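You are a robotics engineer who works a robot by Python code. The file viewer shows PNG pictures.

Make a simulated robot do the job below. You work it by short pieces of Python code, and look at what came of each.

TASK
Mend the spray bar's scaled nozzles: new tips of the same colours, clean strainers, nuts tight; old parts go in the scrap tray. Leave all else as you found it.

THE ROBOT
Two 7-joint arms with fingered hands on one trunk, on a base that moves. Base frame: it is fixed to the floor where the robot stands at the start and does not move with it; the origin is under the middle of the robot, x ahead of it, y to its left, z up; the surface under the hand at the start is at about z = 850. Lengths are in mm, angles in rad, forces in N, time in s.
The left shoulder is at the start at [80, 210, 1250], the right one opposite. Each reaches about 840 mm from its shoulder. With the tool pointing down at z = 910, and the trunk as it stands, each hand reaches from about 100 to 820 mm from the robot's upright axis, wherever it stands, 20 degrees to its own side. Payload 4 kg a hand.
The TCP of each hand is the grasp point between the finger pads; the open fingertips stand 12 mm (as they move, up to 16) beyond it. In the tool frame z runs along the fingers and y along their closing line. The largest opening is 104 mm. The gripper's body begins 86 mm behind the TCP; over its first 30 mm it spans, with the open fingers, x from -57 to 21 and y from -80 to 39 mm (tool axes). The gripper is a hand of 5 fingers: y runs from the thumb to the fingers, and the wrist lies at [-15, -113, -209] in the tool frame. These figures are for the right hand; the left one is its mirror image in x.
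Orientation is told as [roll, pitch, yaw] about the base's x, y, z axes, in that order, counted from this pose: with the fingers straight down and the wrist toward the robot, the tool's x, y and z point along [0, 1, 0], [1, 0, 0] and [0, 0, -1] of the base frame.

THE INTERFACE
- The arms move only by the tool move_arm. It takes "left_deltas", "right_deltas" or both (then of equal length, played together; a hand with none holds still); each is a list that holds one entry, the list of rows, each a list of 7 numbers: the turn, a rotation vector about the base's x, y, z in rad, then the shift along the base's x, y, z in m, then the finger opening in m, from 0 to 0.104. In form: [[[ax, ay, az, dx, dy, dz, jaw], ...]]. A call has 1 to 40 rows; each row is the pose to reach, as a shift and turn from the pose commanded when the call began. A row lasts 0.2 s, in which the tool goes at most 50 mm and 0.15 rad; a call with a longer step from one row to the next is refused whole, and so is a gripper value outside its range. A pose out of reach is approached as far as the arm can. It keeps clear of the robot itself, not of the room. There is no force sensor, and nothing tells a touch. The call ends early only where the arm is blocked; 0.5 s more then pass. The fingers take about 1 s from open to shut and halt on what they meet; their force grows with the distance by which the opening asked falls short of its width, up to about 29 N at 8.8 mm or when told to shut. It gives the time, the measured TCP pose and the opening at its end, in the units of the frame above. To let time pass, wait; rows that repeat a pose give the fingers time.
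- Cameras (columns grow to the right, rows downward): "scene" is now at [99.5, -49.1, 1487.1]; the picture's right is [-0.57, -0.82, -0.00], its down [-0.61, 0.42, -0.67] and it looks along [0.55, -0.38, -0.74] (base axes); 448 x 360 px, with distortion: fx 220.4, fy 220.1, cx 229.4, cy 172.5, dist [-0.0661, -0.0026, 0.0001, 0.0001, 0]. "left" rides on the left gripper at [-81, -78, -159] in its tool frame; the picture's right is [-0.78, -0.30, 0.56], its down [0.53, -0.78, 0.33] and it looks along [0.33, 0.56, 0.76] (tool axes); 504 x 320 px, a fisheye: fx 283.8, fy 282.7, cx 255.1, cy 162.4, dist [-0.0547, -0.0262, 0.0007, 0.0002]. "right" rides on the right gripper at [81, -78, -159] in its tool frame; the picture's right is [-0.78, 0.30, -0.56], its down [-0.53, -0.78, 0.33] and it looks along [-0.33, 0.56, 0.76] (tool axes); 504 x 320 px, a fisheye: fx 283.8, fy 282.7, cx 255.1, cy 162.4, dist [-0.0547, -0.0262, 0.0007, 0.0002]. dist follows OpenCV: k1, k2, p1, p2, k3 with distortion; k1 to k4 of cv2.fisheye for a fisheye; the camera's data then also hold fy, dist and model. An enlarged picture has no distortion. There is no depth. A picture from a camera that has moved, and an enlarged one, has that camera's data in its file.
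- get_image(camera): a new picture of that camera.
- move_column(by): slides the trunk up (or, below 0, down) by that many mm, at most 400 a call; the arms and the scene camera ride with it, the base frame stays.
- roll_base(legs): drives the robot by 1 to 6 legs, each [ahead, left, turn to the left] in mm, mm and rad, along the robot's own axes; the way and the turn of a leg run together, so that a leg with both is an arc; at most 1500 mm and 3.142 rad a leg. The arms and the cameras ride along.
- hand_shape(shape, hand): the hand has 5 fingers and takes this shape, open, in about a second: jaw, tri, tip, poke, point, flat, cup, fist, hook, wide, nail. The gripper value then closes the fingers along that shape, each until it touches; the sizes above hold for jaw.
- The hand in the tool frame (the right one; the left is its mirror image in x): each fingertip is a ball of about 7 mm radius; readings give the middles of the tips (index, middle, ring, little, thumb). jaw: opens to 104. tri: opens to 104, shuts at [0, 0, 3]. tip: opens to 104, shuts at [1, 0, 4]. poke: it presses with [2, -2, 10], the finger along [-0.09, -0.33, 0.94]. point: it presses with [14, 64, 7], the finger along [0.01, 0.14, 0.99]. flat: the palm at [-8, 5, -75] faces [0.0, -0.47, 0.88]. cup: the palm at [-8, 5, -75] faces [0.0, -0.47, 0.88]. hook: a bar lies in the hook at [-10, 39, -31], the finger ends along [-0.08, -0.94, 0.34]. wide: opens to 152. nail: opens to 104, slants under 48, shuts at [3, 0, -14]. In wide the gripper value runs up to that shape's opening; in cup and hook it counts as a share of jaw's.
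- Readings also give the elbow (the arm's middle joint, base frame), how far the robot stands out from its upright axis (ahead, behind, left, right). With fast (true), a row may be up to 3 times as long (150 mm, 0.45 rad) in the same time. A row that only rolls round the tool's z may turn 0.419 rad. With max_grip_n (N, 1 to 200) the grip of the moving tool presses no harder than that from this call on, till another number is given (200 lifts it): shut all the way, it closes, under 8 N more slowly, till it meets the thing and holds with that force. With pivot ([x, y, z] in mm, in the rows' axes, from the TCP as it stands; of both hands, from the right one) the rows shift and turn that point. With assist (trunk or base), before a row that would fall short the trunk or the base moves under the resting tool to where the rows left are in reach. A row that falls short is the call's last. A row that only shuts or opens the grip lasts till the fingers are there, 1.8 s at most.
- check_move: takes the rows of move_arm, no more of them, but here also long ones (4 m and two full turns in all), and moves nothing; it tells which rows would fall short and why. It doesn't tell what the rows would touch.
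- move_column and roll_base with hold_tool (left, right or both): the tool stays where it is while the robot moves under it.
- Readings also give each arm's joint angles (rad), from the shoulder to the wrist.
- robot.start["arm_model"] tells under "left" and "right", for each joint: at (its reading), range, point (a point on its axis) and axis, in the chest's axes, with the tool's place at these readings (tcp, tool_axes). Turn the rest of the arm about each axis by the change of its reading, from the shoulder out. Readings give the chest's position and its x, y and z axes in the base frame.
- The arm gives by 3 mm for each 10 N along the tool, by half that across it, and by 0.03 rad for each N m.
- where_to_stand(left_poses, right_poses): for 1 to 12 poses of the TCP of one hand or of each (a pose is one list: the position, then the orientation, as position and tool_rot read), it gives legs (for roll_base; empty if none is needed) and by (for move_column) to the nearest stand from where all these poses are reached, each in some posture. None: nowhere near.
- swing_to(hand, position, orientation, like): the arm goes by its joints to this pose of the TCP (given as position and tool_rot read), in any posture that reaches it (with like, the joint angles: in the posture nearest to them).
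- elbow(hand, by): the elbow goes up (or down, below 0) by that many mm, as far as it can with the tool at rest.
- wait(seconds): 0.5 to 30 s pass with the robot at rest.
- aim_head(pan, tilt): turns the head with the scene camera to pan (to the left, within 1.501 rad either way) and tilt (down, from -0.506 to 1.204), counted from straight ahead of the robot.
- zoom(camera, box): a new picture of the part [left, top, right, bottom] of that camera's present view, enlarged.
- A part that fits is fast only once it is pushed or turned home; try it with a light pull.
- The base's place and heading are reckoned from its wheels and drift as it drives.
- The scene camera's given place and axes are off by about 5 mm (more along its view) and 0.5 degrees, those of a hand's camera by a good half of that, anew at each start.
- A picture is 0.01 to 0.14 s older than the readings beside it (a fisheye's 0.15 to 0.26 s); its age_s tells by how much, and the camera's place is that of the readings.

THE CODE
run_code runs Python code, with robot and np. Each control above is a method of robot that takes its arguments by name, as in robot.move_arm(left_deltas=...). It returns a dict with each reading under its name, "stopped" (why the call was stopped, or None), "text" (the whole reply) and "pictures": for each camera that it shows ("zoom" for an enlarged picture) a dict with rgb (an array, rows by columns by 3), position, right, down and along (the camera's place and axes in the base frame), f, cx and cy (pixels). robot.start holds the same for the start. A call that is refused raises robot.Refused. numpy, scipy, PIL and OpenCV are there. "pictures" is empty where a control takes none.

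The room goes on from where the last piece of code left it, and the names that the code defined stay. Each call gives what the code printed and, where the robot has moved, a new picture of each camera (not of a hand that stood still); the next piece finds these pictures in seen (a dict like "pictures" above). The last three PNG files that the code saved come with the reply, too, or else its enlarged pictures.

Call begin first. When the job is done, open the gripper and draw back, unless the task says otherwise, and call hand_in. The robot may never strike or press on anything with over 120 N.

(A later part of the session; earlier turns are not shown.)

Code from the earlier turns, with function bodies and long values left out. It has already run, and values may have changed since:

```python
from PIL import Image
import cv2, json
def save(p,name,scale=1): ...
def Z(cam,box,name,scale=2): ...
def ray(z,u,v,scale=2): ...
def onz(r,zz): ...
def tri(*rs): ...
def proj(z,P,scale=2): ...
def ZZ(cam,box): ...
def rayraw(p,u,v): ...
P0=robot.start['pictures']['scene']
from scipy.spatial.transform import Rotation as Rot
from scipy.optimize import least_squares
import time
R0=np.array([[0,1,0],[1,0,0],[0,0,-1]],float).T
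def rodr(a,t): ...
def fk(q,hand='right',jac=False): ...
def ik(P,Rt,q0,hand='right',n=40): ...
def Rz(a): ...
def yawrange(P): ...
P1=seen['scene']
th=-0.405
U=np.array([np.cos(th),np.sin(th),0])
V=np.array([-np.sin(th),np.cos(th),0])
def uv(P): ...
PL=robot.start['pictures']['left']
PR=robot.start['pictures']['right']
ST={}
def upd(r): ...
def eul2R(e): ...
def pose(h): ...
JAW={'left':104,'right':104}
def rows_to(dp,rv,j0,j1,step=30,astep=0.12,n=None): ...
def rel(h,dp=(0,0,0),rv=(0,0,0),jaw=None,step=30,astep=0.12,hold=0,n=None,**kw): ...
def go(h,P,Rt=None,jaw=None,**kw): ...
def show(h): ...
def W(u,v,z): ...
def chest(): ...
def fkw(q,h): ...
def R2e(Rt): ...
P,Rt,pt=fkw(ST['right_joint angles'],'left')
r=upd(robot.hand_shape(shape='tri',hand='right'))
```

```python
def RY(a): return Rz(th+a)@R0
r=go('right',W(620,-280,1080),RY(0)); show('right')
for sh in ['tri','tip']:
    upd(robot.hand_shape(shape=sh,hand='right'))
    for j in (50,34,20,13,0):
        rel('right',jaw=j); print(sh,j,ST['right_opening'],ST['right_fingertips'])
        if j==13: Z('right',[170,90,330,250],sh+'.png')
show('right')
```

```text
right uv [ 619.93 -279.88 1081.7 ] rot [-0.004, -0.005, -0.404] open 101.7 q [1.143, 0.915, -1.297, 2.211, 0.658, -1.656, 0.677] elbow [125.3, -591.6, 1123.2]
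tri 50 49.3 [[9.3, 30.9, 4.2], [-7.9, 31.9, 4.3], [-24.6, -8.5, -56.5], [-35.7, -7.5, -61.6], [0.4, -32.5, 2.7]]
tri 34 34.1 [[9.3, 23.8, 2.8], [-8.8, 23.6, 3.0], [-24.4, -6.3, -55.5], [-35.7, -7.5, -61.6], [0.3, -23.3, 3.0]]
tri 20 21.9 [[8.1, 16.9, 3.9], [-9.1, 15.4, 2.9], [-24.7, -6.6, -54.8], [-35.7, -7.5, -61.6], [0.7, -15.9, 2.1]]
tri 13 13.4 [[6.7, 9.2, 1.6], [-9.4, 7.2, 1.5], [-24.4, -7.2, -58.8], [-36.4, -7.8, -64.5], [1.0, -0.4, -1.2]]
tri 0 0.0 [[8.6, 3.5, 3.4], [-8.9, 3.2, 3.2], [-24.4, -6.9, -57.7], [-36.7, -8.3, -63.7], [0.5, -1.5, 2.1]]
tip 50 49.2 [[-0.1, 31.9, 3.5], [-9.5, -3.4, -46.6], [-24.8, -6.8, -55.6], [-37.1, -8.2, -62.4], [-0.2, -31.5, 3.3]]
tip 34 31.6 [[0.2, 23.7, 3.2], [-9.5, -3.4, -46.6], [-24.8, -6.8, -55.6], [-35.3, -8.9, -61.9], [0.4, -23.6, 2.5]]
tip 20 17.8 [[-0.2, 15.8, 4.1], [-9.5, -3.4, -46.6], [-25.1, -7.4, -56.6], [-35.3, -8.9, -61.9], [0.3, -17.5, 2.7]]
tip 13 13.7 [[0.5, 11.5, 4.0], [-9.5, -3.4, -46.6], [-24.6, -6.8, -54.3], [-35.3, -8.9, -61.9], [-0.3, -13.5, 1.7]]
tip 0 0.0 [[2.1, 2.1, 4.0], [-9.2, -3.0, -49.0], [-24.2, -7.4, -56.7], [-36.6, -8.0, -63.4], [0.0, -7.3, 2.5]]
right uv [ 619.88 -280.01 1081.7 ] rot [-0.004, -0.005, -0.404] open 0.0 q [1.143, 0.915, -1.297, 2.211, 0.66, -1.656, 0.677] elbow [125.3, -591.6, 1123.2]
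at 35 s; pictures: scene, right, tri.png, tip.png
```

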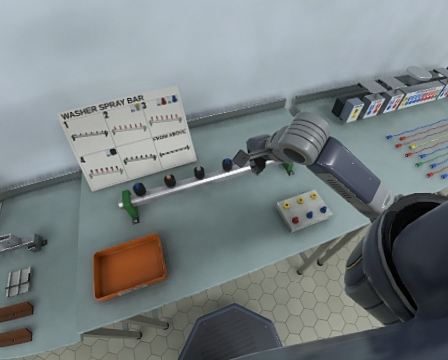

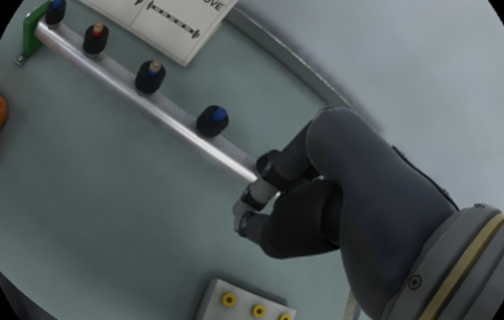

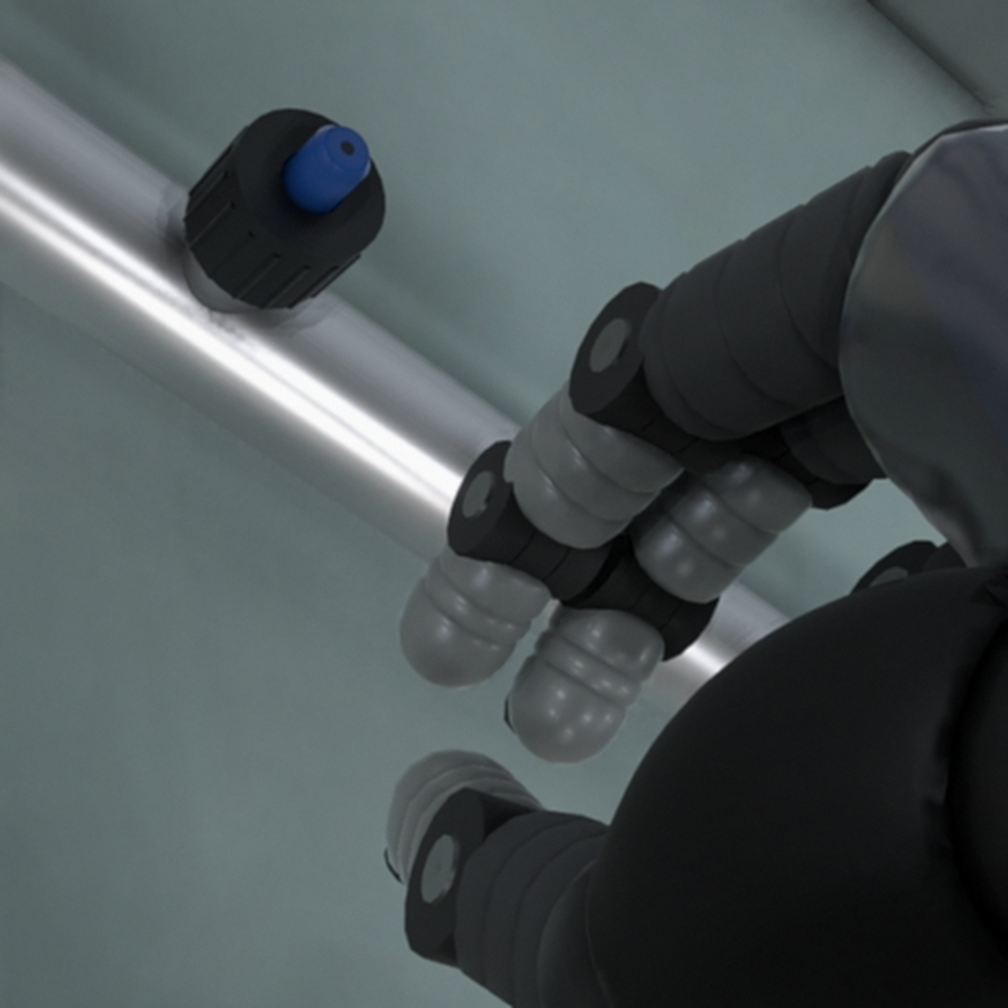

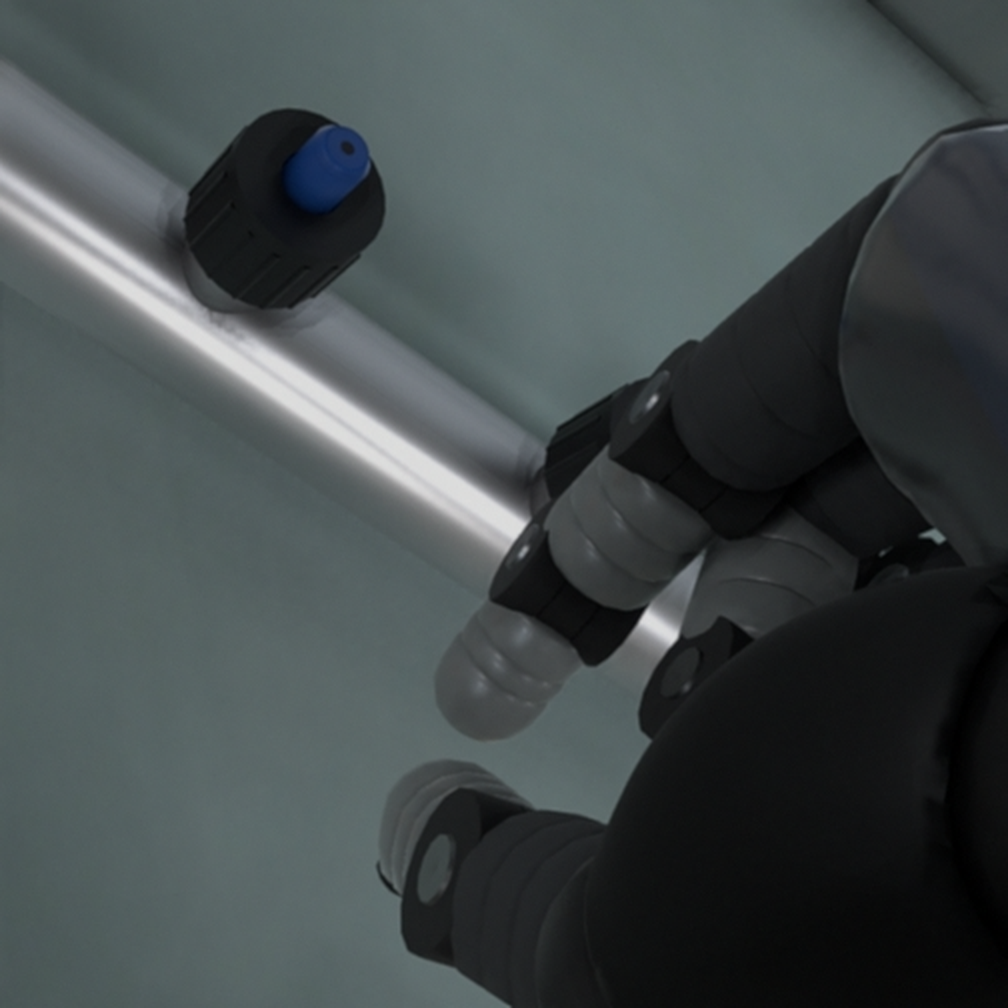

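```python
from scipy import ndimage as ndi
CAL={'right':np.zeros(6),'left':np.zeros(6),'scene':np.zeros(6)}
def corr(z,cam,c=None):
    c=CAL[cam] if c is None else c
    C=np.array([z['right'],z['down'],z['along']],float).T
    u_,s_,vt=np.linalg.svd(C); C=u_@vt
    p=np.array(z['position'],float)+C@c[:3]; C=C@Rot.from_rotvec(c[3:]).as_matrix()
    o=dict(z); o.update(position=p,right=C[:,0],down=C[:,1],along=C[:,2]); return o
def projraw(p,P):
    q=np.array(P,float)-p['position']; q=np.array([q@p['right'],q@p['down'],q@p['along']])
    if q[2]<=1: return None
    K=np.array([[p['f'],0,p['cx']],[0,p['fy'],p['cy']],[0,0,1]])
    if p.get('model')=='fisheye': return cv2.fisheye.projectPoints(q.reshape(1,1,3),np.zeros(3),np.zeros(3),K,np.array(p['dist'],float))[0].ravel()
    return cv2.projectPoints(q.reshape(1,1,3),np.zeros(3),np.zeros(3),K,np.array(p['dist'],float))[0].ravel()
def img(cam): return robot.get_image(camera=cam)['pictures'][cam]
def look(cam,P,size=84,raw=None,name=None,scale=2):
    raw=raw or img(cam); q=projraw(corr(raw,cam),P); H,Wd=raw['rgb'].shape[:2]
    if q is None or not(0<q[0]<Wd and 0<q[1]<H): return None
    x=int(np.clip(q[0]-size/2,0,Wd-size)); y=int(np.clip(q[1]-size/2,0,H-size))
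    z=ZZ(cam,[x,y,x+size,y+size]); z['cam']=cam; z['raw']=dict(z)
    z=corr(z,cam)
    if name: save(z,name,scale)
    return z
def finddot(z,P,col,tol=12):
    a=z['rgb'].astype(float); a=cv2.GaussianBlur(a,(0,0),0.8)
    s=(a[...,2]-a[...,0]) if col=='b' else (a[...,0]-a[...,1])
    s=s/(a.sum(2)+30)
    q=proj(z,P,1); mmpx=((P-z['position'])@z['along'])/z['f']
    yy,xx=np.mgrid[:a.shape[0],:a.shape[1]]
    near=np.hypot(xx-q[0],yy-q[1])<tol/mmpx+10
    if not near.any(): return None
    thr=0.6*np.percentile(s[near],97)
    if thr<0.1: return None
    m=s>thr; holes=ndi.binary_fill_holes(m)&~m
    lab,n=ndi.label(holes); best=None
    for i in range(1,n+1):
        k=lab==i; ar=k.sum()*mmpx**2; c=np.array([xx[k].mean(),yy[k].mean()])
        if 1.5<ar<12 and np.linalg.norm(c-q)*mmpx<tol and a[k].mean()<70:
            if best is None or ar>best[1]: best=(c,ar)
    return best
PT={'n1':(W(760,50,997),'b'),'n4':(W(760,-245,997),'b'),'n5':(W(760,-344,997),'r'),'tr':(W(518.5,-389,918),'r'),'tb2':(W(518,-441,918),'b'),'tb3':(W(517,-494,918),'b')}
OBS=[]
def collect(cam,keys=None):
    raw=img(cam); out=[]
    for k,(P,col) in PT.items():
        if keys and k not in keys: continue
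        z=look(cam,P,84 if cam!='scene' else 74,raw)
        if z is None: continue
        d=finddot(z,P,col)
        if d is None: continue
        zr={kk:vv for kk,vv in z['raw'].items() if kk not in('rgb',)}
        OBS.append((cam,k,zr,d[0],len(VIEWS))); out.append((k,(d[0]-proj(z,P,1)).round(1).tolist(),round(d[1],1)))
    VIEWS.append(cam); print(cam,out)
VIEWS=[]
upd(robot.hand_shape(shape='tri',hand='right')); JAW['right']=104
collect('right')
t0=time.time()
for (u,v,zz,a) in [(720,-300,1060,0),(720,-300,1060,0.9),(720,-300,1060,-0.9),(560,-470,1040,-0.6),(530,-460,990,0),(540,-420,1000,0.9)]:
    go('right',W(u,v,zz),RY(a)); robot.wait(seconds=0.5); upd(robot.wait(seconds=0.5)); show('right'); collect('right')
print(time.time()-t0)
```

```text
right [('n4', [-7.4, 32.0], np.float64(5.4))]
right uv [ 718.57 -299.83 1059.8 ] rot [0.002, 0.001, -0.403] open 98.9 q [0.976, 0.991, -1.234, 1.815, 0.684, -1.438, 0.565] elbow [168.4, -603.7, 1140.8]
right [('n4', [5.6, 26.7], np.float64(7.2)), ('n5', [-8.6, 24.6], np.float64(6.6))]
right uv [ 720.3  -298.54 1058.3 ] rot [0.006, 0.0, 0.491] open 98.9 q [0.99, 1.075, -1.148, 1.508, 1.367, -1.36, -0.564] elbow [169.4, -614.8, 1162.3]
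right [('n4', [-28.9, 52.5], np.float64(5.3))]
right uv [ 719.53 -299.52 1059.8 ] rot [-0.004, 0.005, -1.304] open 98.9 q [0.621, 1.012, -1.166, 1.684, 0.311, -1.979, 1.433] elbow [257.1, -579.7, 1139.9]
right [('n4', [8.6, -15.9], np.float64(7.2)), ('n5', [-4.5, -2.5], np.float64(7.0))]
right uv [ 560.85 -471.24 1040.1 ] rot [0.001, 0.0, -1.006] open 98.9 q [1.812, 0.833, -1.47, 2.168, 0.531, -1.531, 0.672] elbow [-5.5, -516.4, 1109.4]
right [('n5', [18.5, 19.4], np.float64(6.5)), ('tr', [19.6, -28.2], np.float64(7.3)), ('tb2', [16.6, -29.5], np.float64(6.5)), ('tb3', [8.6, -30.0], np.float64(6.0))]
right uv [ 530.78 -459.21  990.4 ] rot [0.0, -0.004, -0.404] open 98.9 q [1.829, 0.195, -0.958, 2.068, 0.635, -1.665, -0.618] elbow [102.7, -381.8, 1012.8]
right [('tr', [10.0, 41.4], np.float64(6.9)), ('tb2', [5.1, 42.4], np.float64(5.8)), ('tb3', [-2.7, 33.2], np.float64(5.3))]
right uv [ 537.69 -420.78  999.2 ] rot [0.003, -0.002, 0.496] open 98.9 q [1.564, 0.506, -0.885, 1.812, 1.131, -1.897, -1.117] elbow [77.9, -472.4, 1042.1]
right [('n4', [-18.7, 31.1], np.float64(2.0))]
85.76586771011353
at 56 s; pictures: scene, right, 093_zoom.png, 094_zoom.png, 095_zoom.png
```

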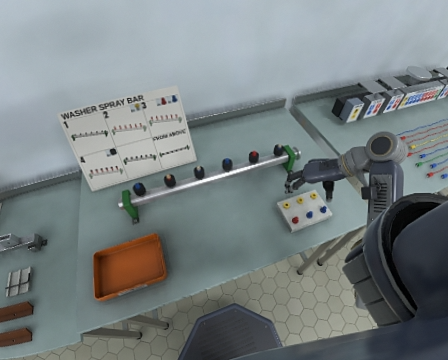

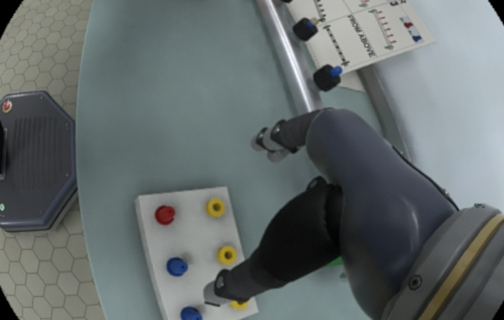

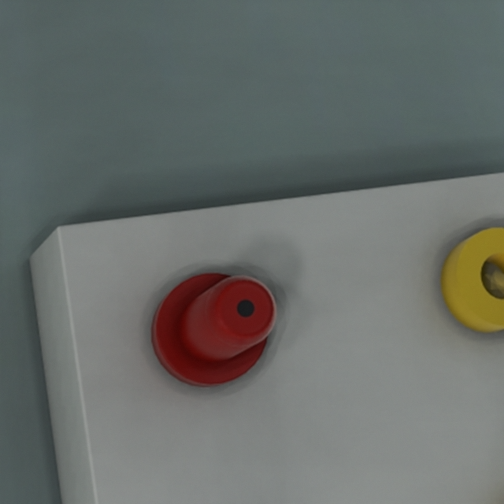

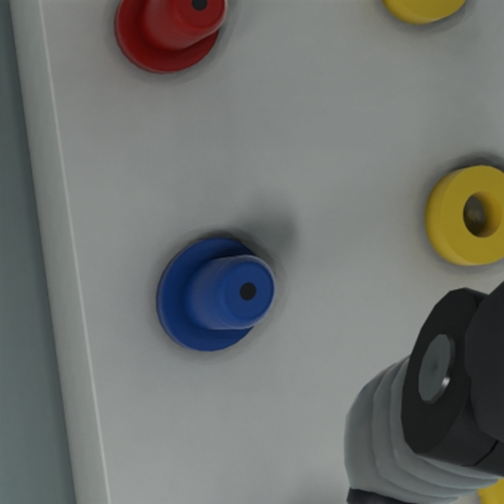

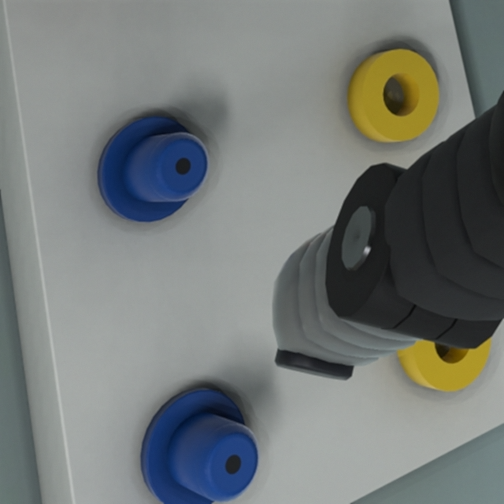

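```python
def bundle(cams=('right',),verbose=True):
    keys=sorted({o[1] for o in OBS if o[0] in cams}); obs=[o for o in OBS if o[0] in cams]
    views=sorted({o[4] for o in obs})
    def unpack(x):
        c={cm:x[6*i:6*i+6]*np.array([1,1,1,.001,.001,.001]) for i,cm in enumerate(cams)}; n=6*len(cams)
        p={k:x[n+3*i:n+3*i+3] for i,k in enumerate(keys)}; return c,p
    def res(x,raw=False):
        c,p=unpack(x); e=[]
        for cam,k,z,q,vi in obs:
            zc=corr(z,cam,c[cam]); d=(p[k]-zc['position'])@zc['along']
            e+=list((proj(zc,p[k],1)-q)*d/z['f'])
        if raw: return np.array(e).reshape(-1,2)
        return np.r_[np.array(e)/0.4, np.concatenate([x[6*i:6*i+6]/np.array([3,3,4,7,7,7]) for i in range(len(cams))]), np.concatenate([(p[k]-PT[k][0])/30 for k in keys])]
    x0=np.r_[np.zeros(6*len(cams)),np.concatenate([PT[k][0] for k in keys])]
    s=least_squares(res,x0,loss='soft_l1'); c,p=unpack(s.x)
    for cm in cams: CAL[cm]=c[cm]; print(cm,c[cm][:3],c[cm][3:]*1000)
    for k in keys: PT[k]=(p[k],PT[k][1]); print(k,uv(p[k]))
    e=res(s.x,True)
    if verbose:
        for o,ee in zip(obs,e): print(o[0],o[4],o[1],ee)
    print('rms',np.sqrt((e**2).mean()))
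OBS=[o for o in OBS if o[4]!=6]
bundle(verbose=False)
collect('right',['tr','tb2','tb3','n4'])
bundle()
```

```text
right [ 1.66 -0.2   0.2 ] [-4.86  2.67 -3.38]
n4 [ 761.78 -251.97  985.78]
n5 [ 759.37 -350.8   989.88]
tb2 [ 519.52 -455.63  891.53]
tb3 [ 518.76 -512.51  891.67]
tr [ 520.28 -398.87  891.24]
rms 0.19291653750877902
right [('tr', [9.6, -8.9], np.float64(9.8)), ('tb2', [8.0, -8.5], np.float64(8.2))]
right [ 0.08 -1.35  0.93] [-9.94  2.19 -4.4 ]
n4 [ 762.4  -251.42  982.47]
n5 [ 759.82 -350.12  987.89]
tb2 [ 519.45 -454.13  891.48]
tb3 [ 518.49 -512.05  889.17]
tr [ 520.32 -397.52  891.42]
right 0 n4 [ 0.03 -0.03]
right 1 n4 [-0.18  0.58]
right 1 n5 [-0.   -0.89]
right 2 n4 [ 0.47 -0.03]
right 3 n4 [-0.09 -0.01]
right 3 n5 [0.3  0.08]
right 4 n5 [-0.05  0.23]
right 4 tr [-0.12  0.15]
right 4 tb2 [-0.11  0.13]
right 4 tb3 [-0.02  0.  ]
right 5 tr [ 0.41 -0.76]
right 5 tb2 [ 0.4  -0.67]
right 5 tb3 [0.02 0.01]
right 7 tr [-0.47  0.13]
right 7 tb2 [-0.48  0.1 ]
rms 0.3386427592481227
at 56 s; pictures: 098_zoom.png, 099_zoom.png, 100_zoom.png
```

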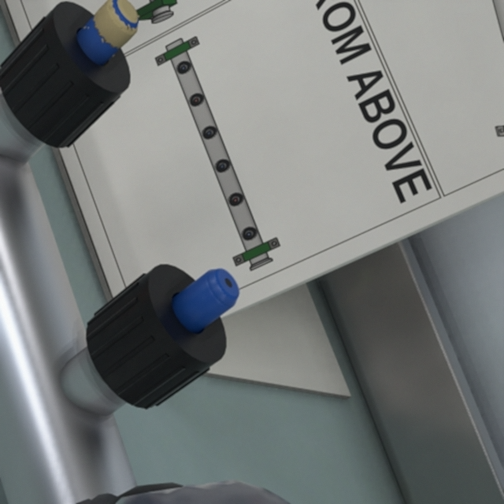

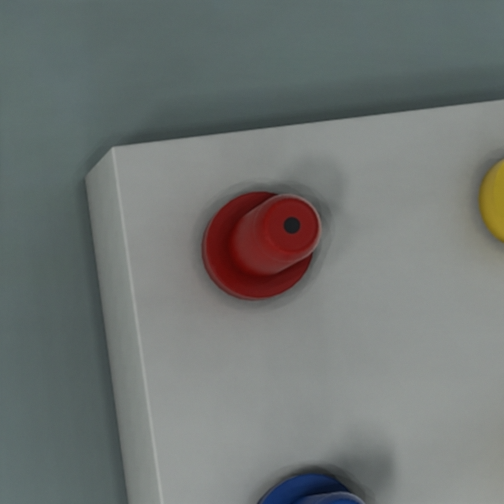

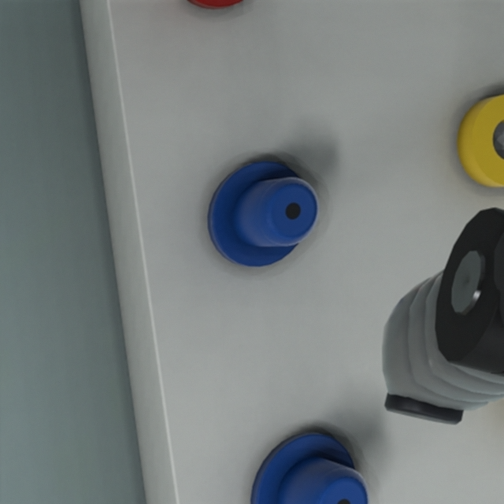

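```python
def tiny(): Image.new('RGB',(8,8)).save('t.png')
def settle(): return upd(robot.wait(seconds=0.5))
def finddot2(z,P,col,tol=12):
    a=z['rgb'].astype(float); a=cv2.GaussianBlur(a,(0,0),0.8)
    scaled=col in('B','R'); col=col.lower()
    s=(a[...,2]-a[...,0]) if col=='b' else (a[...,0]-a[...,1])
    s=s/(a.sum(2)+30)
    q=proj(z,P,1); dd=(P-z['position']); mmpx=(dd@z['along'])/z['f']
    fac=abs(dd[2]/np.linalg.norm(dd))*(dd@z['along'])/np.linalg.norm(dd)
    yy,xx=np.mgrid[:a.shape[0],:a.shape[1]]
    near=np.hypot(xx-q[0],yy-q[1])<tol/mmpx+10
    if not near.any(): return None
    for fr in (0.6,0.5,0.4,0.3):
        thr=fr*np.percentile(s[near],97)
        if thr<0.04: return None
        m=s>thr; holes=ndi.binary_fill_holes(m)&~m
        lab,n=ndi.label(holes); best=None
        for i in range(1,n+1):
            k=lab==i; ar=k.sum()*mmpx**2; c=np.array([xx[k].mean(),yy[k].mean()])
            ok=(15<ar<90 and a[k].mean()>70) if scaled else (1.5<ar<12 and a[k].mean()<70)
            if ok and np.linalg.norm(c-q)*mmpx<tol:
                if best is None or ar>best[1]: best=(c,ar)
        if best is not None: return best
finddot=finddot2
PT['n1']=(W(762,45,986),'b'); PT['n2']=(W(762,-54,986),'R'); PT['n3']=(W(762,-153,986),'B'); PT['n6']=(W(759,-449,986),'B')
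for (u,v,zz,a,ks) in [(600,-560,1030,0,'tr tb2 tb3 n5 n6'),(460,-480,990,0,'tr tb2 tb3'),(620,-470,1020,-0.3,'tr tb2 tb3 n5 n6 n4'),(750,-520,1060,0,'n4 n5 n6 tr tb2'),(800,-400,1060,-0.2,'n3 n4 n5'),(660,-380,1030,0,'n3 n4 n5'),(680,-200,1030,0,'n2 n3 n4'),(790,-200,1050,0,'n2 n3 n1'),(700,-90,1030,0.4,'n1 n2 n3'),(700,-110,1030,-0.8,'n2 n3 n4')]:
    p,_=pose('right')
    go('right',W(u,v,zz),RY(a)); settle(); show('right'); collect('right',ks.split())
bundle(); tiny()
```

```text
right uv [ 600.56 -560.08 1030.9 ] rot [0.0, 0.004, -0.404] open 98.9 q [1.454, 0.675, -0.703, 1.644, 0.84, -1.576, -0.494] elbow [79.8, -520.6, 1062.4]
right [('tr', [-13.4, 1.8], np.float64(11.3)), ('tb2', [-13.2, 2.3], np.float64(8.3)), ('tb3', [-18.6, 1.9], np.float64(8.8))]
right uv [ 460.16 -480.78  989.4 ] rot [-0.002, 0.003, -0.405] open 98.8 q [1.674, 0.082, -0.445, 2.11, 0.67, -1.862, -0.929] elbow [131.9, -357.3, 1010.0]
right [('tr', [6.0, -6.2], np.float64(9.5)), ('tb2', [5.8, -7.3], np.float64(7.7)), ('tb3', [6.7, -14.0], np.float64(6.9))]
right uv [ 619.69 -469.41 1020.9 ] rot [0.0, -0.004, -0.703] open 98.8 q [1.114, 0.382, -0.552, 1.943, 0.34, -1.609, -0.105] elbow [136.5, -453.4, 1025.8]
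right [('n4', [-1.5, -4.3], np.float64(4.6)), ('n5', [4.4, 7.0], np.float64(8.2)), ('tr', [-0.5, 9.4], np.float64(10.2))]
right uv [ 752.15 -519.03 1059.9 ] rot [-0.003, 0.002, -0.414] open 98.8 q [0.915, 0.883, -0.499, 1.314, 0.648, -1.475, -0.307] elbow [186.1, -570.9, 1107.5]
right [('n4', [-5.9, -2.5], np.float64(5.4)), ('n5', [2.7, 5.9], np.float64(11.8)), ('n6', [6.1, 10.1], np.float64(70.5))]
right uv [ 798.66 -399.86 1059.9 ] rot [0.0, -0.004, -0.599] open 98.8 q [0.661, 0.85, -0.593, 1.419, 0.377, -1.477, 0.197] elbow [233.8, -547.5, 1100.7]
right [('n4', [-10.8, 0.7], np.float64(9.6)), ('n5', [-3.8, 3.2], np.float64(8.6))]
right uv [ 659.88 -379.93 1030.1 ] rot [0.001, 0.005, -0.406] open 98.8 q [0.958, 0.454, -0.653, 1.93, 0.433, -1.632, -0.096] elbow [155.7, -473.7, 1033.6]
right [('n4', [-3.4, -16.0], np.float64(9.3)), ('n5', [-27.7, 12.6], np.float64(2.9))]
right uv [ 680.52 -199.39 1029.  ] rot [-0.004, -0.001, -0.407] open 98.8 q [0.485, 0.503, -0.84, 1.939, 0.124, -1.665, 0.456] elbow [213.1, -466.5, 1039.5]
right [('n4', [2.4, -3.9], np.float64(6.3))]
right uv [ 789.29 -199.33 1049.6 ] rot [0.002, -0.004, -0.407] open 98.8 q [0.339, 0.817, -0.726, 1.518, 0.283, -1.525, 0.457] elbow [283.1, -508.3, 1094.6]
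right [('n2', [-13.3, -14.9], np.float64(80.9)), ('n3', [-16.0, -9.1], np.float64(76.0))]
right uv [ 700.86  -90.25 1028.9 ] rot [0.0, 0.003, 0.0] open 98.8 q [0.274, 0.668, -0.862, 1.738, 0.353, -1.524, 0.332] elbow [268.5, -477.9, 1068.7]
right [('n1', [-4.2, -26.8], np.float64(8.3))]
right uv [ 699.4  -110.46 1032.  ] rot [-0.004, -0.001, -1.204] open 98.8 q [-0.361, 0.684, -0.36, 1.496, -0.464, -2.016, 1.216] elbow [316.6, -371.9, 1065.8]
right [('n2', [-34.3, -16.8], np.float64(72.8))]
right [ 1.47 -1.52  1.31] [-9.97  3.23 -5.93]
n1 [764.15  48.1  989.23]
n2 [764.58 -51.28 987.11]
n3 [ 763.08 -151.53  986.04]
n4 [ 761.99 -252.15  985.31]
n5 [ 759.88 -352.22  987.04]
n6 [ 758.88 -452.19  986.14]
tb2 [ 518.48 -453.77  899.32]
tb3 [ 517.58 -509.19  898.92]
tr [ 519.6  -398.78  898.53]
right 0 n4 [ 0.13 -0.6 ]
right 1 n4 [-0.53  0.42]
right 1 n5 [-0.63  0.44]
right 2 n4 [-0.05  0.01]
right 3 n4 [-0.48 -0.41]
right 3 n5 [-0.24 -0.22]
right 4 n5 [0.82 1.22]
right 4 tr [0.18 1.1 ]
right 4 tb2 [0.02 1.51]
right 4 tb3 [-0.08  1.59]
right 5 tr [ 0.77 -0.81]
right 5 tb2 [ 0.65 -0.62]
right 5 tb3 [ 0.42 -0.39]
right 7 tr [-0.56  0.31]
right 7 tb2 [-0.68  0.13]
right 8 tr [ 0.88 -0.23]
right 8 tb2 [ 0.32 -0.  ]
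right 8 tb3 [0.46 0.16]
right 9 tr [-0.33 -0.4 ]
right 9 tb2 [-0.4  -0.46]
right 9 tb3 [-0.57 -0.11]
right 10 n4 [-1.18  0.07]
right 10 n5 [-0.59 -0.19]
right 10 tr [-0.5   0.22]
right 11 n4 [-0.05 -0.46]
right 11 n5 [-0.37 -0.29]
right 11 n6 [-0. -0.]
right 12 n4 [ 1.03 -0.07]
right 12 n5 [0.71 0.06]
right 13 n4 [0.17 2.07]
right 13 n5 [ 4.33 -0.5 ]
right 14 n4 [0.21 0.82]
right 15 n2 [ 0.1  -0.32]
right 15 n3 [0. 0.]
right 16 n1 [-0.  0.]
right 17 n2 [0.08 0.35]
rms 0.781398573704717
at 78 s; pictures: scene, right, t.png
```

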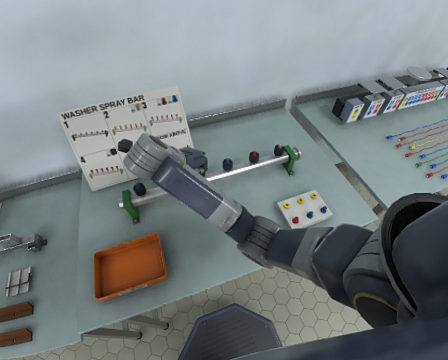

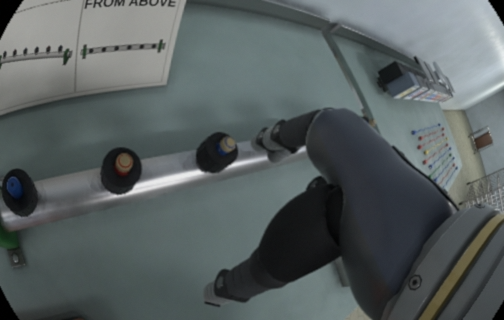

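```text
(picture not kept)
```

```python
OBS=[o for o in OBS if not(o[4]==13 and o[1]=='n5')]
bundle(verbose=False)
go('right',W(680,-200,1060),RY(0)); settle()
def camtool(h):
    p=img(h); P,Rt=pose(h); C=np.array([p['right'],p['down'],p['along']]).T
    u_,s_,vt=np.linalg.svd(Rt.T@C)
    return Rt.T@(p['position']-P), u_@vt
CT={h:camtool(h) for h in('left','right')}; print(CT)
def leftpose(Cuv,head,pitch,roll=0):
    a=Rz(th+np.radians(head))@np.array([np.cos(np.radians(pitch)),0,-np.sin(np.radians(pitch))])
    rt=np.cross(a,[0,0,1]);rt/=np.linalg.norm(rt); dn=np.cross(a,rt)
    C=rodr(a,np.radians(roll))@np.array([rt,dn,a]).T
    Rt=C@CT['left'][1].T; P=W(*Cuv)-Rt@CT['left'][0]
    return P,Rt
def chk(h,P,Rt):
    p,Rm=pose(h); rv=Rot.from_matrix(Rt@Rm.T).as_rotvec()
    print('turn',np.linalg.norm(rv))
    r=robot.check_move(**{h+'_deltas':[rows_to(P-p,rv,JAW[h],JAW[h])]}); print(r['text'])
P,Rt=leftpose((550,260,1085),-40,6); print(uv(P),R2e(Rt),'wrist',uv(P+Rt@np.array([15,-113,-209])))
chk('left',P,Rt); tiny()
```

```text
right [ 1.63 -1.9   1.21] [-10.73   2.83  -6.24]
n1 [764.21  48.22 989.34]
n2 [764.64 -51.24 987.52]
n3 [ 763.21 -151.47  986.06]
n4 [ 762.06 -252.06  985.45]
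n5 [ 760.03 -352.2   987.66]
n6 [ 759.01 -452.11  986.18]
tb2 [ 518.5  -453.69  899.58]
tb3 [ 517.6  -509.09  899.2 ]
tr [ 519.62 -398.7   898.75]
rms 0.5921492446617154
{'left': (array([ -81.72,  -77.52, -158.52]), array([[-0.78,  0.53,  0.33],
       [-0.3 , -0.78,  0.56],
       [ 0.56,  0.33,  0.76]])), 'right': (array([  80.78,  -78.03, -159.79]), array([[-0.78, -0.53, -0.33],
       [ 0.3 , -0.78,  0.56],
       [-0.56,  0.33,  0.76]]))}
[ 691.39  138.79 1029.02] [-0.94 -0.8  -0.67] wrist [ 584.94  351.7  1025.58]
turn 1.3138811387810736
every row is in reach
left fingertips at the last pose, as now bent (base frame): [[716.0, -175.0, 1072.0], [730.0, -175.0, 1063.0], [745.0, -170.0, 1056.0], [759.0, -150.0, 1053.0], [656.0, -123.0, 986.0]]
at 80 s; pictures: scene, right, t.png
```

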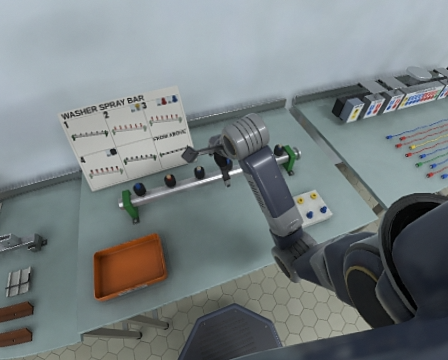

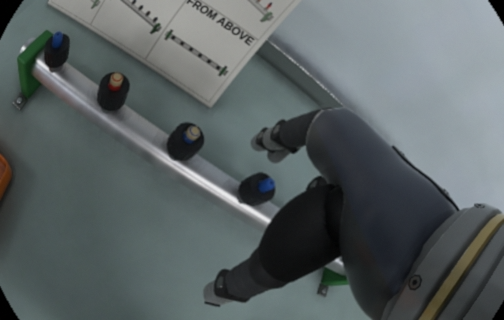

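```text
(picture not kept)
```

```python
upd(robot.hand_shape(shape='fist',hand='left'))
go('left',P+np.array([0,0,60]),Rt); show('left')
go('left',P,Rt); settle(); show('left')
raw=img('left'); save(raw,'a.png',2)
zl=look('left',W(764,-52,965),84,raw,'b.png')
```

```text
left uv [ 693.85  135.23 1087.9 ] rot [-0.942, -0.795, -0.662] open 0.0 q [1.229, 0.44, -0.923, 1.417, 1.99, -1.264, -0.878] elbow [376.1, 125.1, 1032.7]
left uv [ 690.09  137.64 1029.  ] rot [-0.947, -0.794, -0.665] open 0.0 q [1.215, 0.403, -0.927, 1.244, 2.018, -1.328, -1.063] elbow [374.4, 116.4, 1029.6]
at 87 s; pictures: scene, left, a.png, b.png
```

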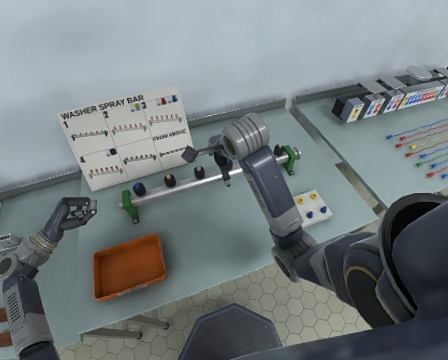

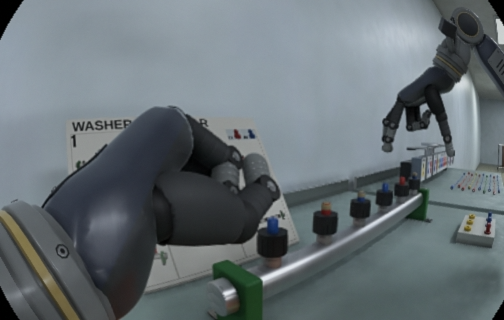

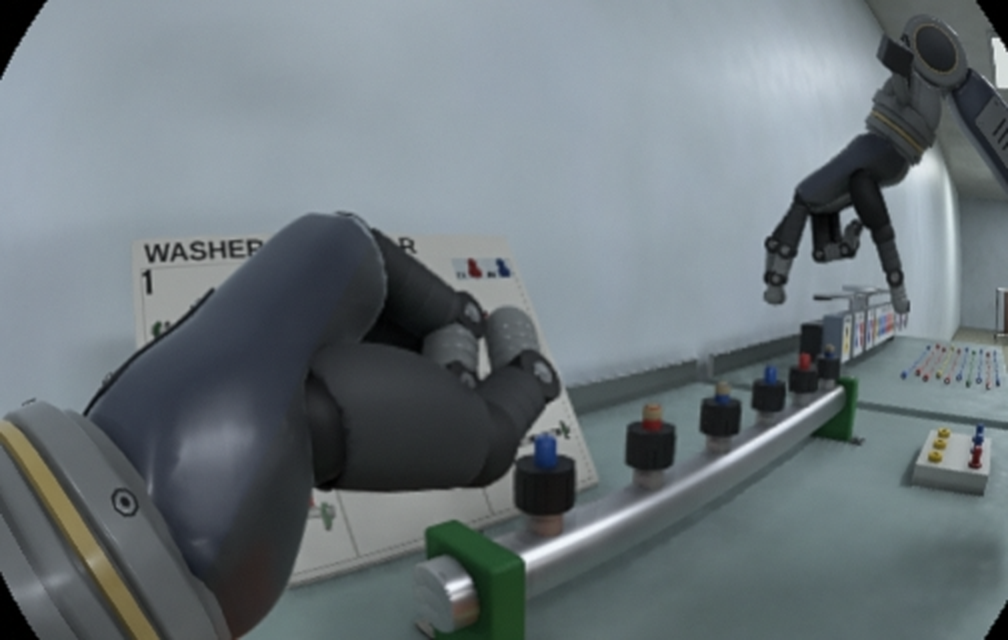

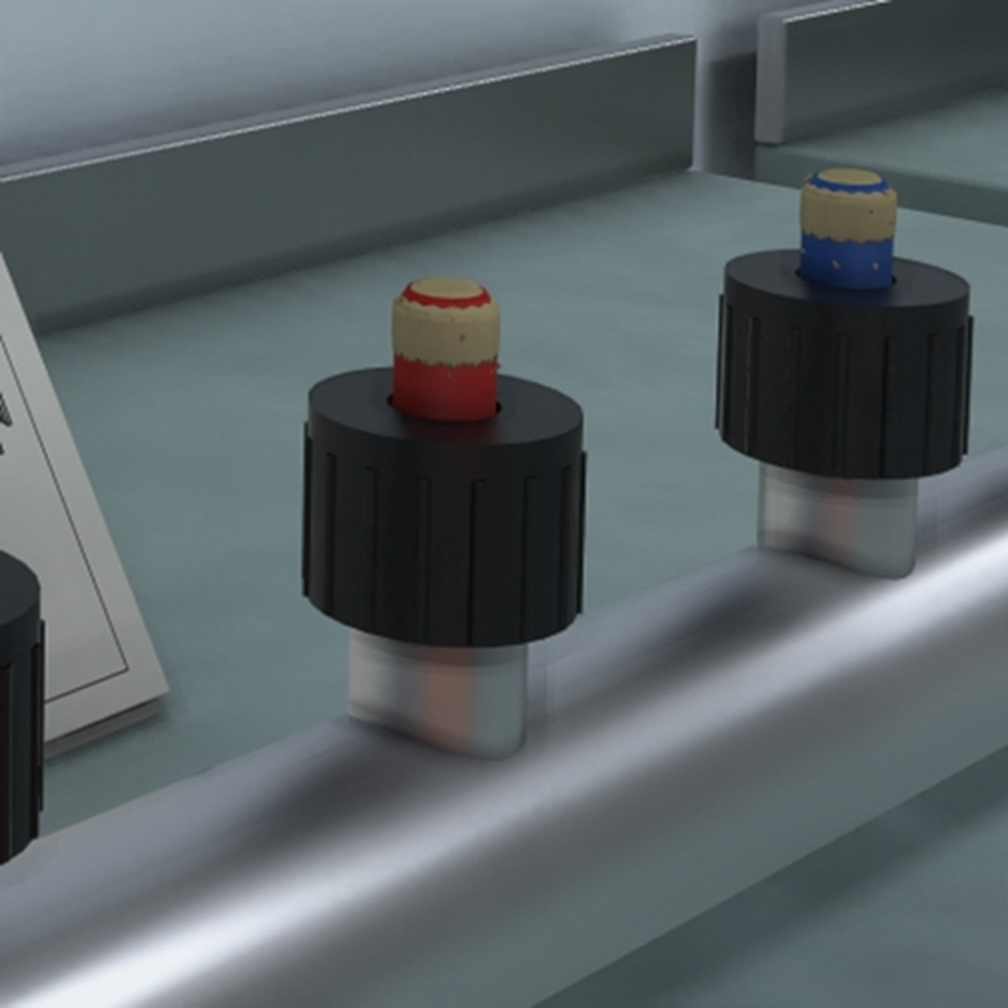

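```python
zl2=look('left',W(760,-350,975),84,raw,'a.png')
zl3=look('left',W(550,-450,885),84,raw,'b.png')
zl1=look('left',W(764,48,965),84,raw,'c.png')
for k,z in [('n1',zl1),('n2',zl),('n3',zl),('n4',zl2),('n5',zl2),('n6',zl2),('tr',zl3),('tb2',zl3),('tb3',zl3)]: print(k,proj(z,PT[k][0]))
print(zl['f'])
```

```text
n1 [488.25 244.07]
n2 [464.31 302.83]
n3 [866.85 205.04]
n4 [259.47 491.32]
n5 [441.47 434.52]
n6 [581.74 401.61]
tr [631.25 470.9 ]
tb2 [631.37 431.56]
tb3 [630.25 400.04]
1447.3
at 87 s; pictures: a.png, b.png, c.png
```

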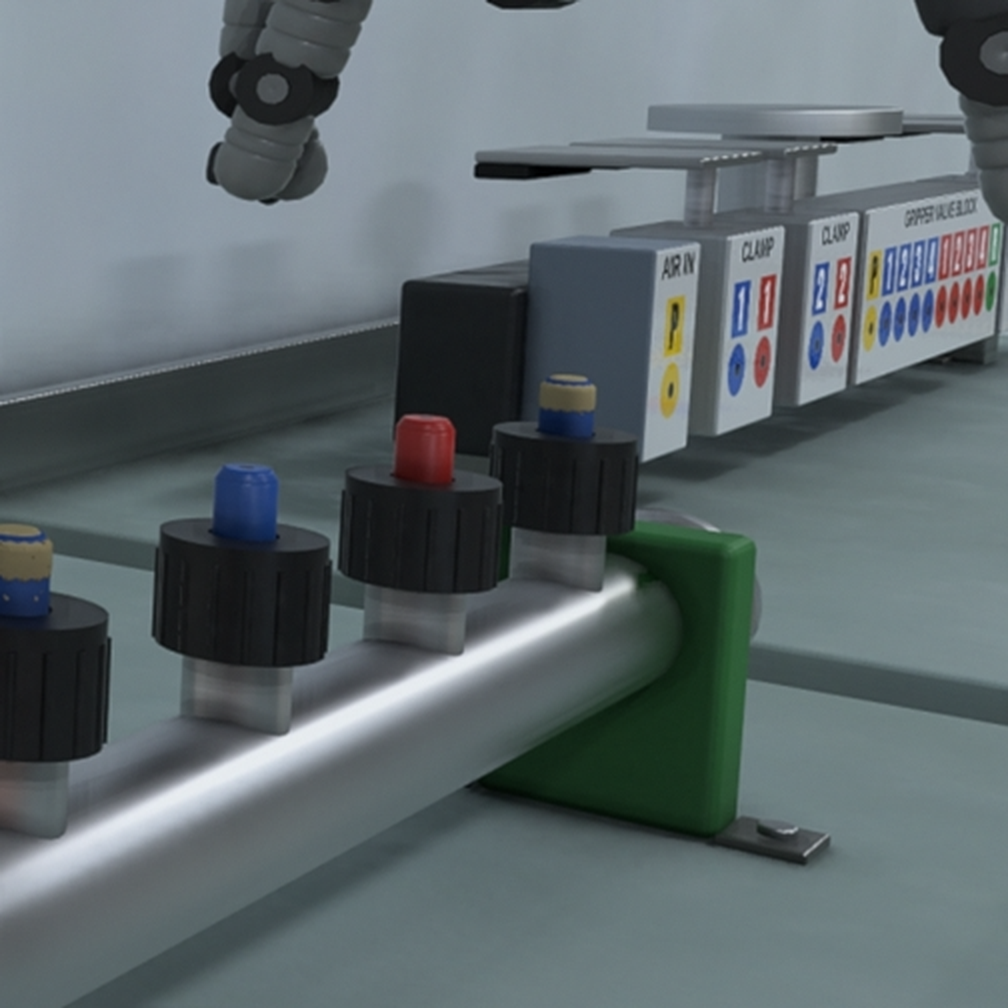

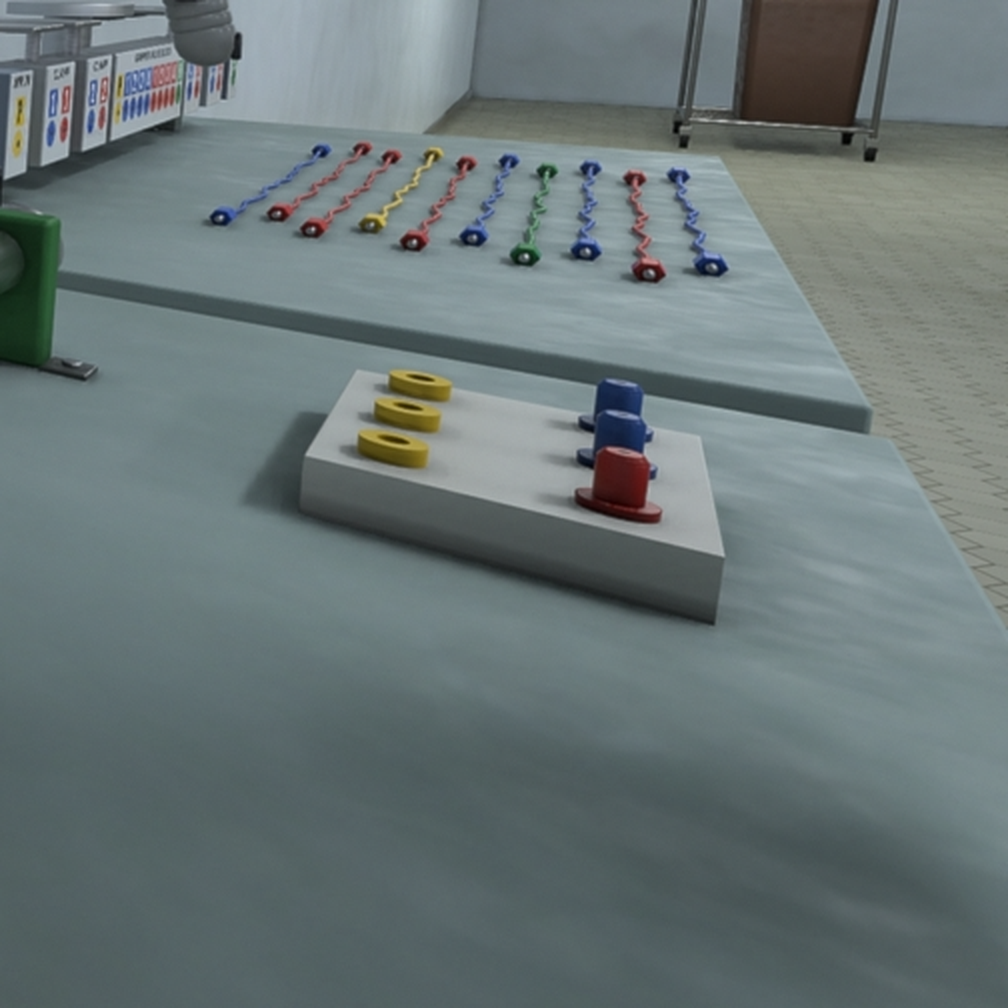

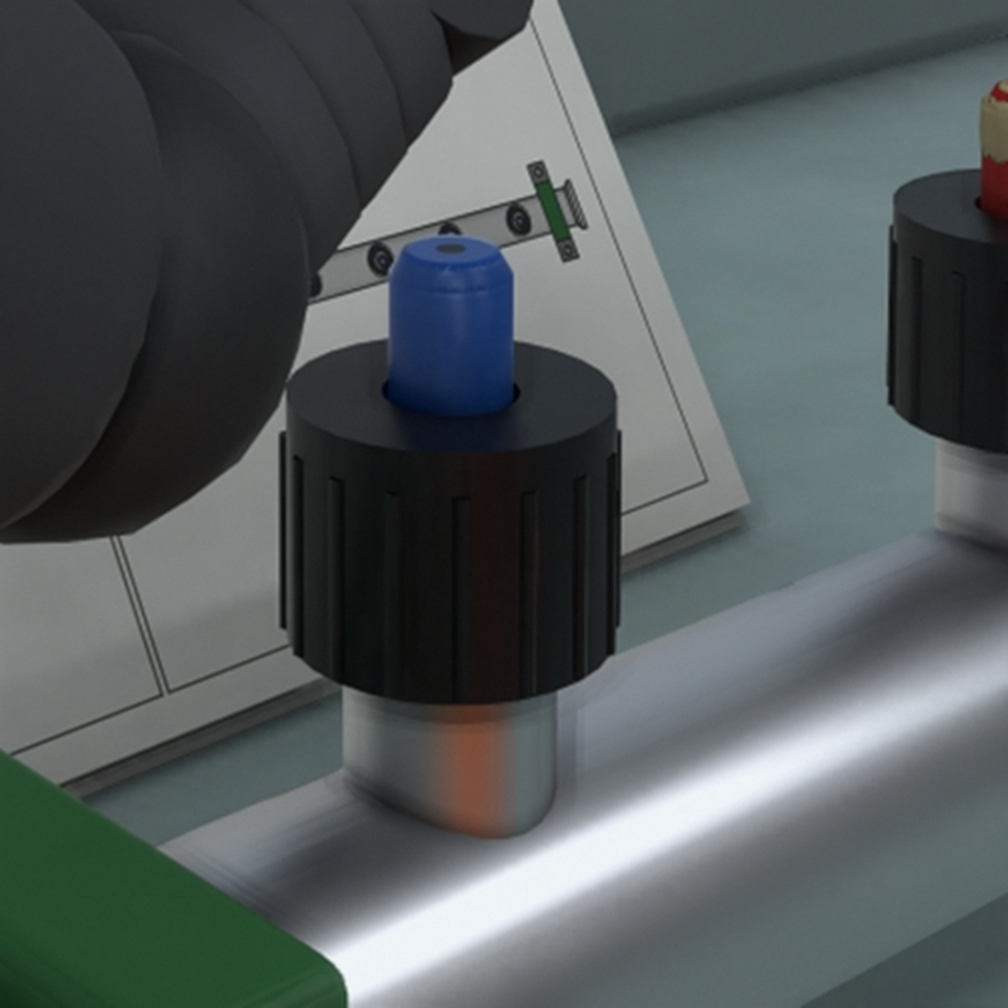

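```python
def addobs(z,k,u,v,vi,scale=2):
    zr={kk:vv for kk,vv in z['raw'].items() if kk!='rgb'}
    OBS.append((z['cam'],k,zr,np.array([(u+.5)/scale-.5,(v+.5)/scale-.5]),vi))
vi=len(VIEWS); VIEWS.append('left')
for z,k,u,v in [(zl1,'n1',451,248),(zl,'n2',446,289),(zl,'n3',849,178),(zl2,'n4',246,468),(zl2,'n5',426,419),(zl2,'n6',567,379),(zl3,'tr',622,451),(zl3,'tb2',621,414),(zl3,'tb3',620,383)]: addobs(z,k,u,v,vi)
def bundle2(cams=('right','left'),verbose=False):
    obs=[o for o in OBS if o[0] in cams]; views=sorted({o[4] for o in obs}); n=6*len(cams)
    sc=np.array([1,1,1,.001,.001,.001])
    def unpack(x):
        c={cm:x[6*i:6*i+6]*sc for i,cm in enumerate(cams)}
        a=x[n:n+5]; b=x[n+5:n+10]; p={}
        for i in range(6): p['n%d'%(i+1)]=W(a[0]+a[3]*i,a[1]+a[4]*i,a[2]+(0.3 if i in(1,2,5) else 0))
        for i,k in enumerate(['tr','tb2','tb3']): p[k]=W(b[0]+b[3]*i,b[1]+b[4]*i,b[2])
        dv={v:x[n+10+6*i:n+16+6*i]*sc for i,v in enumerate(views)}
        return c,p,dv
    def res(x,raw=False):
        c,p,dv=unpack(x); e=[]
        for cam,k,z,q,vi in obs:
            zc=corr(z,cam,c[cam]+dv[vi]); d=(p[k]-zc['position'])@zc['along']
            e+=list((proj(zc,p[k],1)-q)*d/z['f'])
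        if raw: return np.array(e).reshape(-1,2)
        return np.r_[np.array(e)/0.2, np.concatenate([x[6*i:6*i+6]/np.array([3,3,4,7,7,7]) for i in range(len(cams))]), (x[n+10:].reshape(-1,6)/np.array([.4,.4,.4,1.5,1.5,1.5])).ravel()]
    x0=np.r_[np.concatenate([CAL[cm]/sc for cm in cams]),[765,48,987,-1.3,-100],[519.6,-398.7,899,-1,-55],np.zeros(6*len(views))]
    s=least_squares(res,x0,loss='soft_l1',max_nfev=15); c,p,dv=unpack(s.x)
    for cm in cams: CAL[cm]=c[cm]; print(cm,c[cm][:3],c[cm][3:]*1000)
    for k in p: PT[k]=(p[k],PT[k][1]); print(k,uv(p[k]))
    e=res(s.x,True); print('rms',np.sqrt((e**2).mean()), 'view rms',s.x[n+10:].reshape(-1,6).std(0))
    cov=np.linalg.inv(s.jac.T@s.jac); print('sd',np.sqrt(np.diag(cov))[:n+10])
    return dv
dv=bundle2(); CAL['left']=CAL['left']+dv[vi]
def re(z):
    o=corr(z['raw'],z['cam']); o['raw']=z['raw']; return o
def overlay(z,circles,name,scale=2,pts=()):
    im=np.array(Image.fromarray(z['rgb'].astype(np.uint8)).resize((z['rgb'].shape[1]*scale,z['rgb'].shape[0]*scale),Image.LANCZOS))
    for c in circles:
        P,r=c[0],c[1]; col=c[2] if len(c)>2 else (0,255,0)
        for t in np.linspace(0,2*np.pi,48,endpoint=False):
            q=proj(z,P+r*np.array([np.cos(t),np.sin(t),0]),scale); cv2.circle(im,(int(round(q[0])),int(round(q[1]))),1,col,-1)
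    for P in pts:
        q=proj(z,P,scale); cv2.drawMarker(im,(int(round(q[0])),int(round(q[1]))),(255,0,255),cv2.MARKER_CROSS,14,1)
    Image.fromarray(im).save(name)
def onaxis(z,P,u,v,scale=2):
    # point of the pixel ray in the upright plane through P that faces the camera: (lateral offset, height)
    p,d=ray(z,u,v,scale); n=P-p; n[2]=0; n/=np.linalg.norm(n); X=p+d*((P-p)@n)/(d@n)
    return np.array([(X-P)@np.cross(n,[0,0,1]),X[2]])
z=re(zl1); P=PT['n1'][0]
for nm,q in dict(top=(451,248),tipL=(389,330),tipR=(514,330),nutL=(286,396),nutR=(617,396),nutbL=(289,638),nutbR=(612,638),ribL=(280,520),ribR=(621,520),bodyL=(343,730),bodyR=(556,730),holeL=(383,394),holeR=(521,394)).items(): print(nm,onaxis(z,P,*q))
overlay(z,[(P,5),(P-[0,0,15],16),(P-[0,0,41],16)],'a.png')
```

```text
right [ 2.12 -1.9   0.93] [-10.51   2.65  -6.36]
left [ 1.12  1.65 -0.6 ] [-1.07  0.82  1.41]
n1 [766.11  48.62 986.47]
n2 [764.74 -51.57 986.77]
n3 [ 763.38 -151.77  986.77]
n4 [ 762.02 -251.96  986.47]
n5 [ 760.65 -352.15  986.47]
n6 [ 759.29 -452.34  986.77]
tr [ 519.42 -398.89  900.63]
tb2 [ 518.67 -453.99  900.63]
tb3 [ 517.92 -509.1   900.63]
rms 0.35775743186416875 view rms [0.36 0.51 0.25 0.3  0.23 0.32]
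sd [1.83 1.4  2.39 3.43 2.57 2.1  1.35 2.95 1.72 3.83 2.71 3.24 0.57 0.64 3.1  0.13 0.13 0.49 0.49 3.11 0.11 0.18]
top [ -0.04 984.68]
tipL [ -6.46 975.69]
tipR [  6.61 976.01]
nutL [-17.27 968.25]
nutR [ 17.42 969.14]
nutbL [-16.89 941.63]
nutbR [ 17.26 942.71]
ribL [-17.88 954.65]
ribR [ 18.02 955.68]
bodyL [-11.11 931.58]
bodyR [ 11.5  932.34]
holeL [ -7.05 968.73]
holeR [  7.41 969.1 ]
at 87 s; pictures: a.png
```

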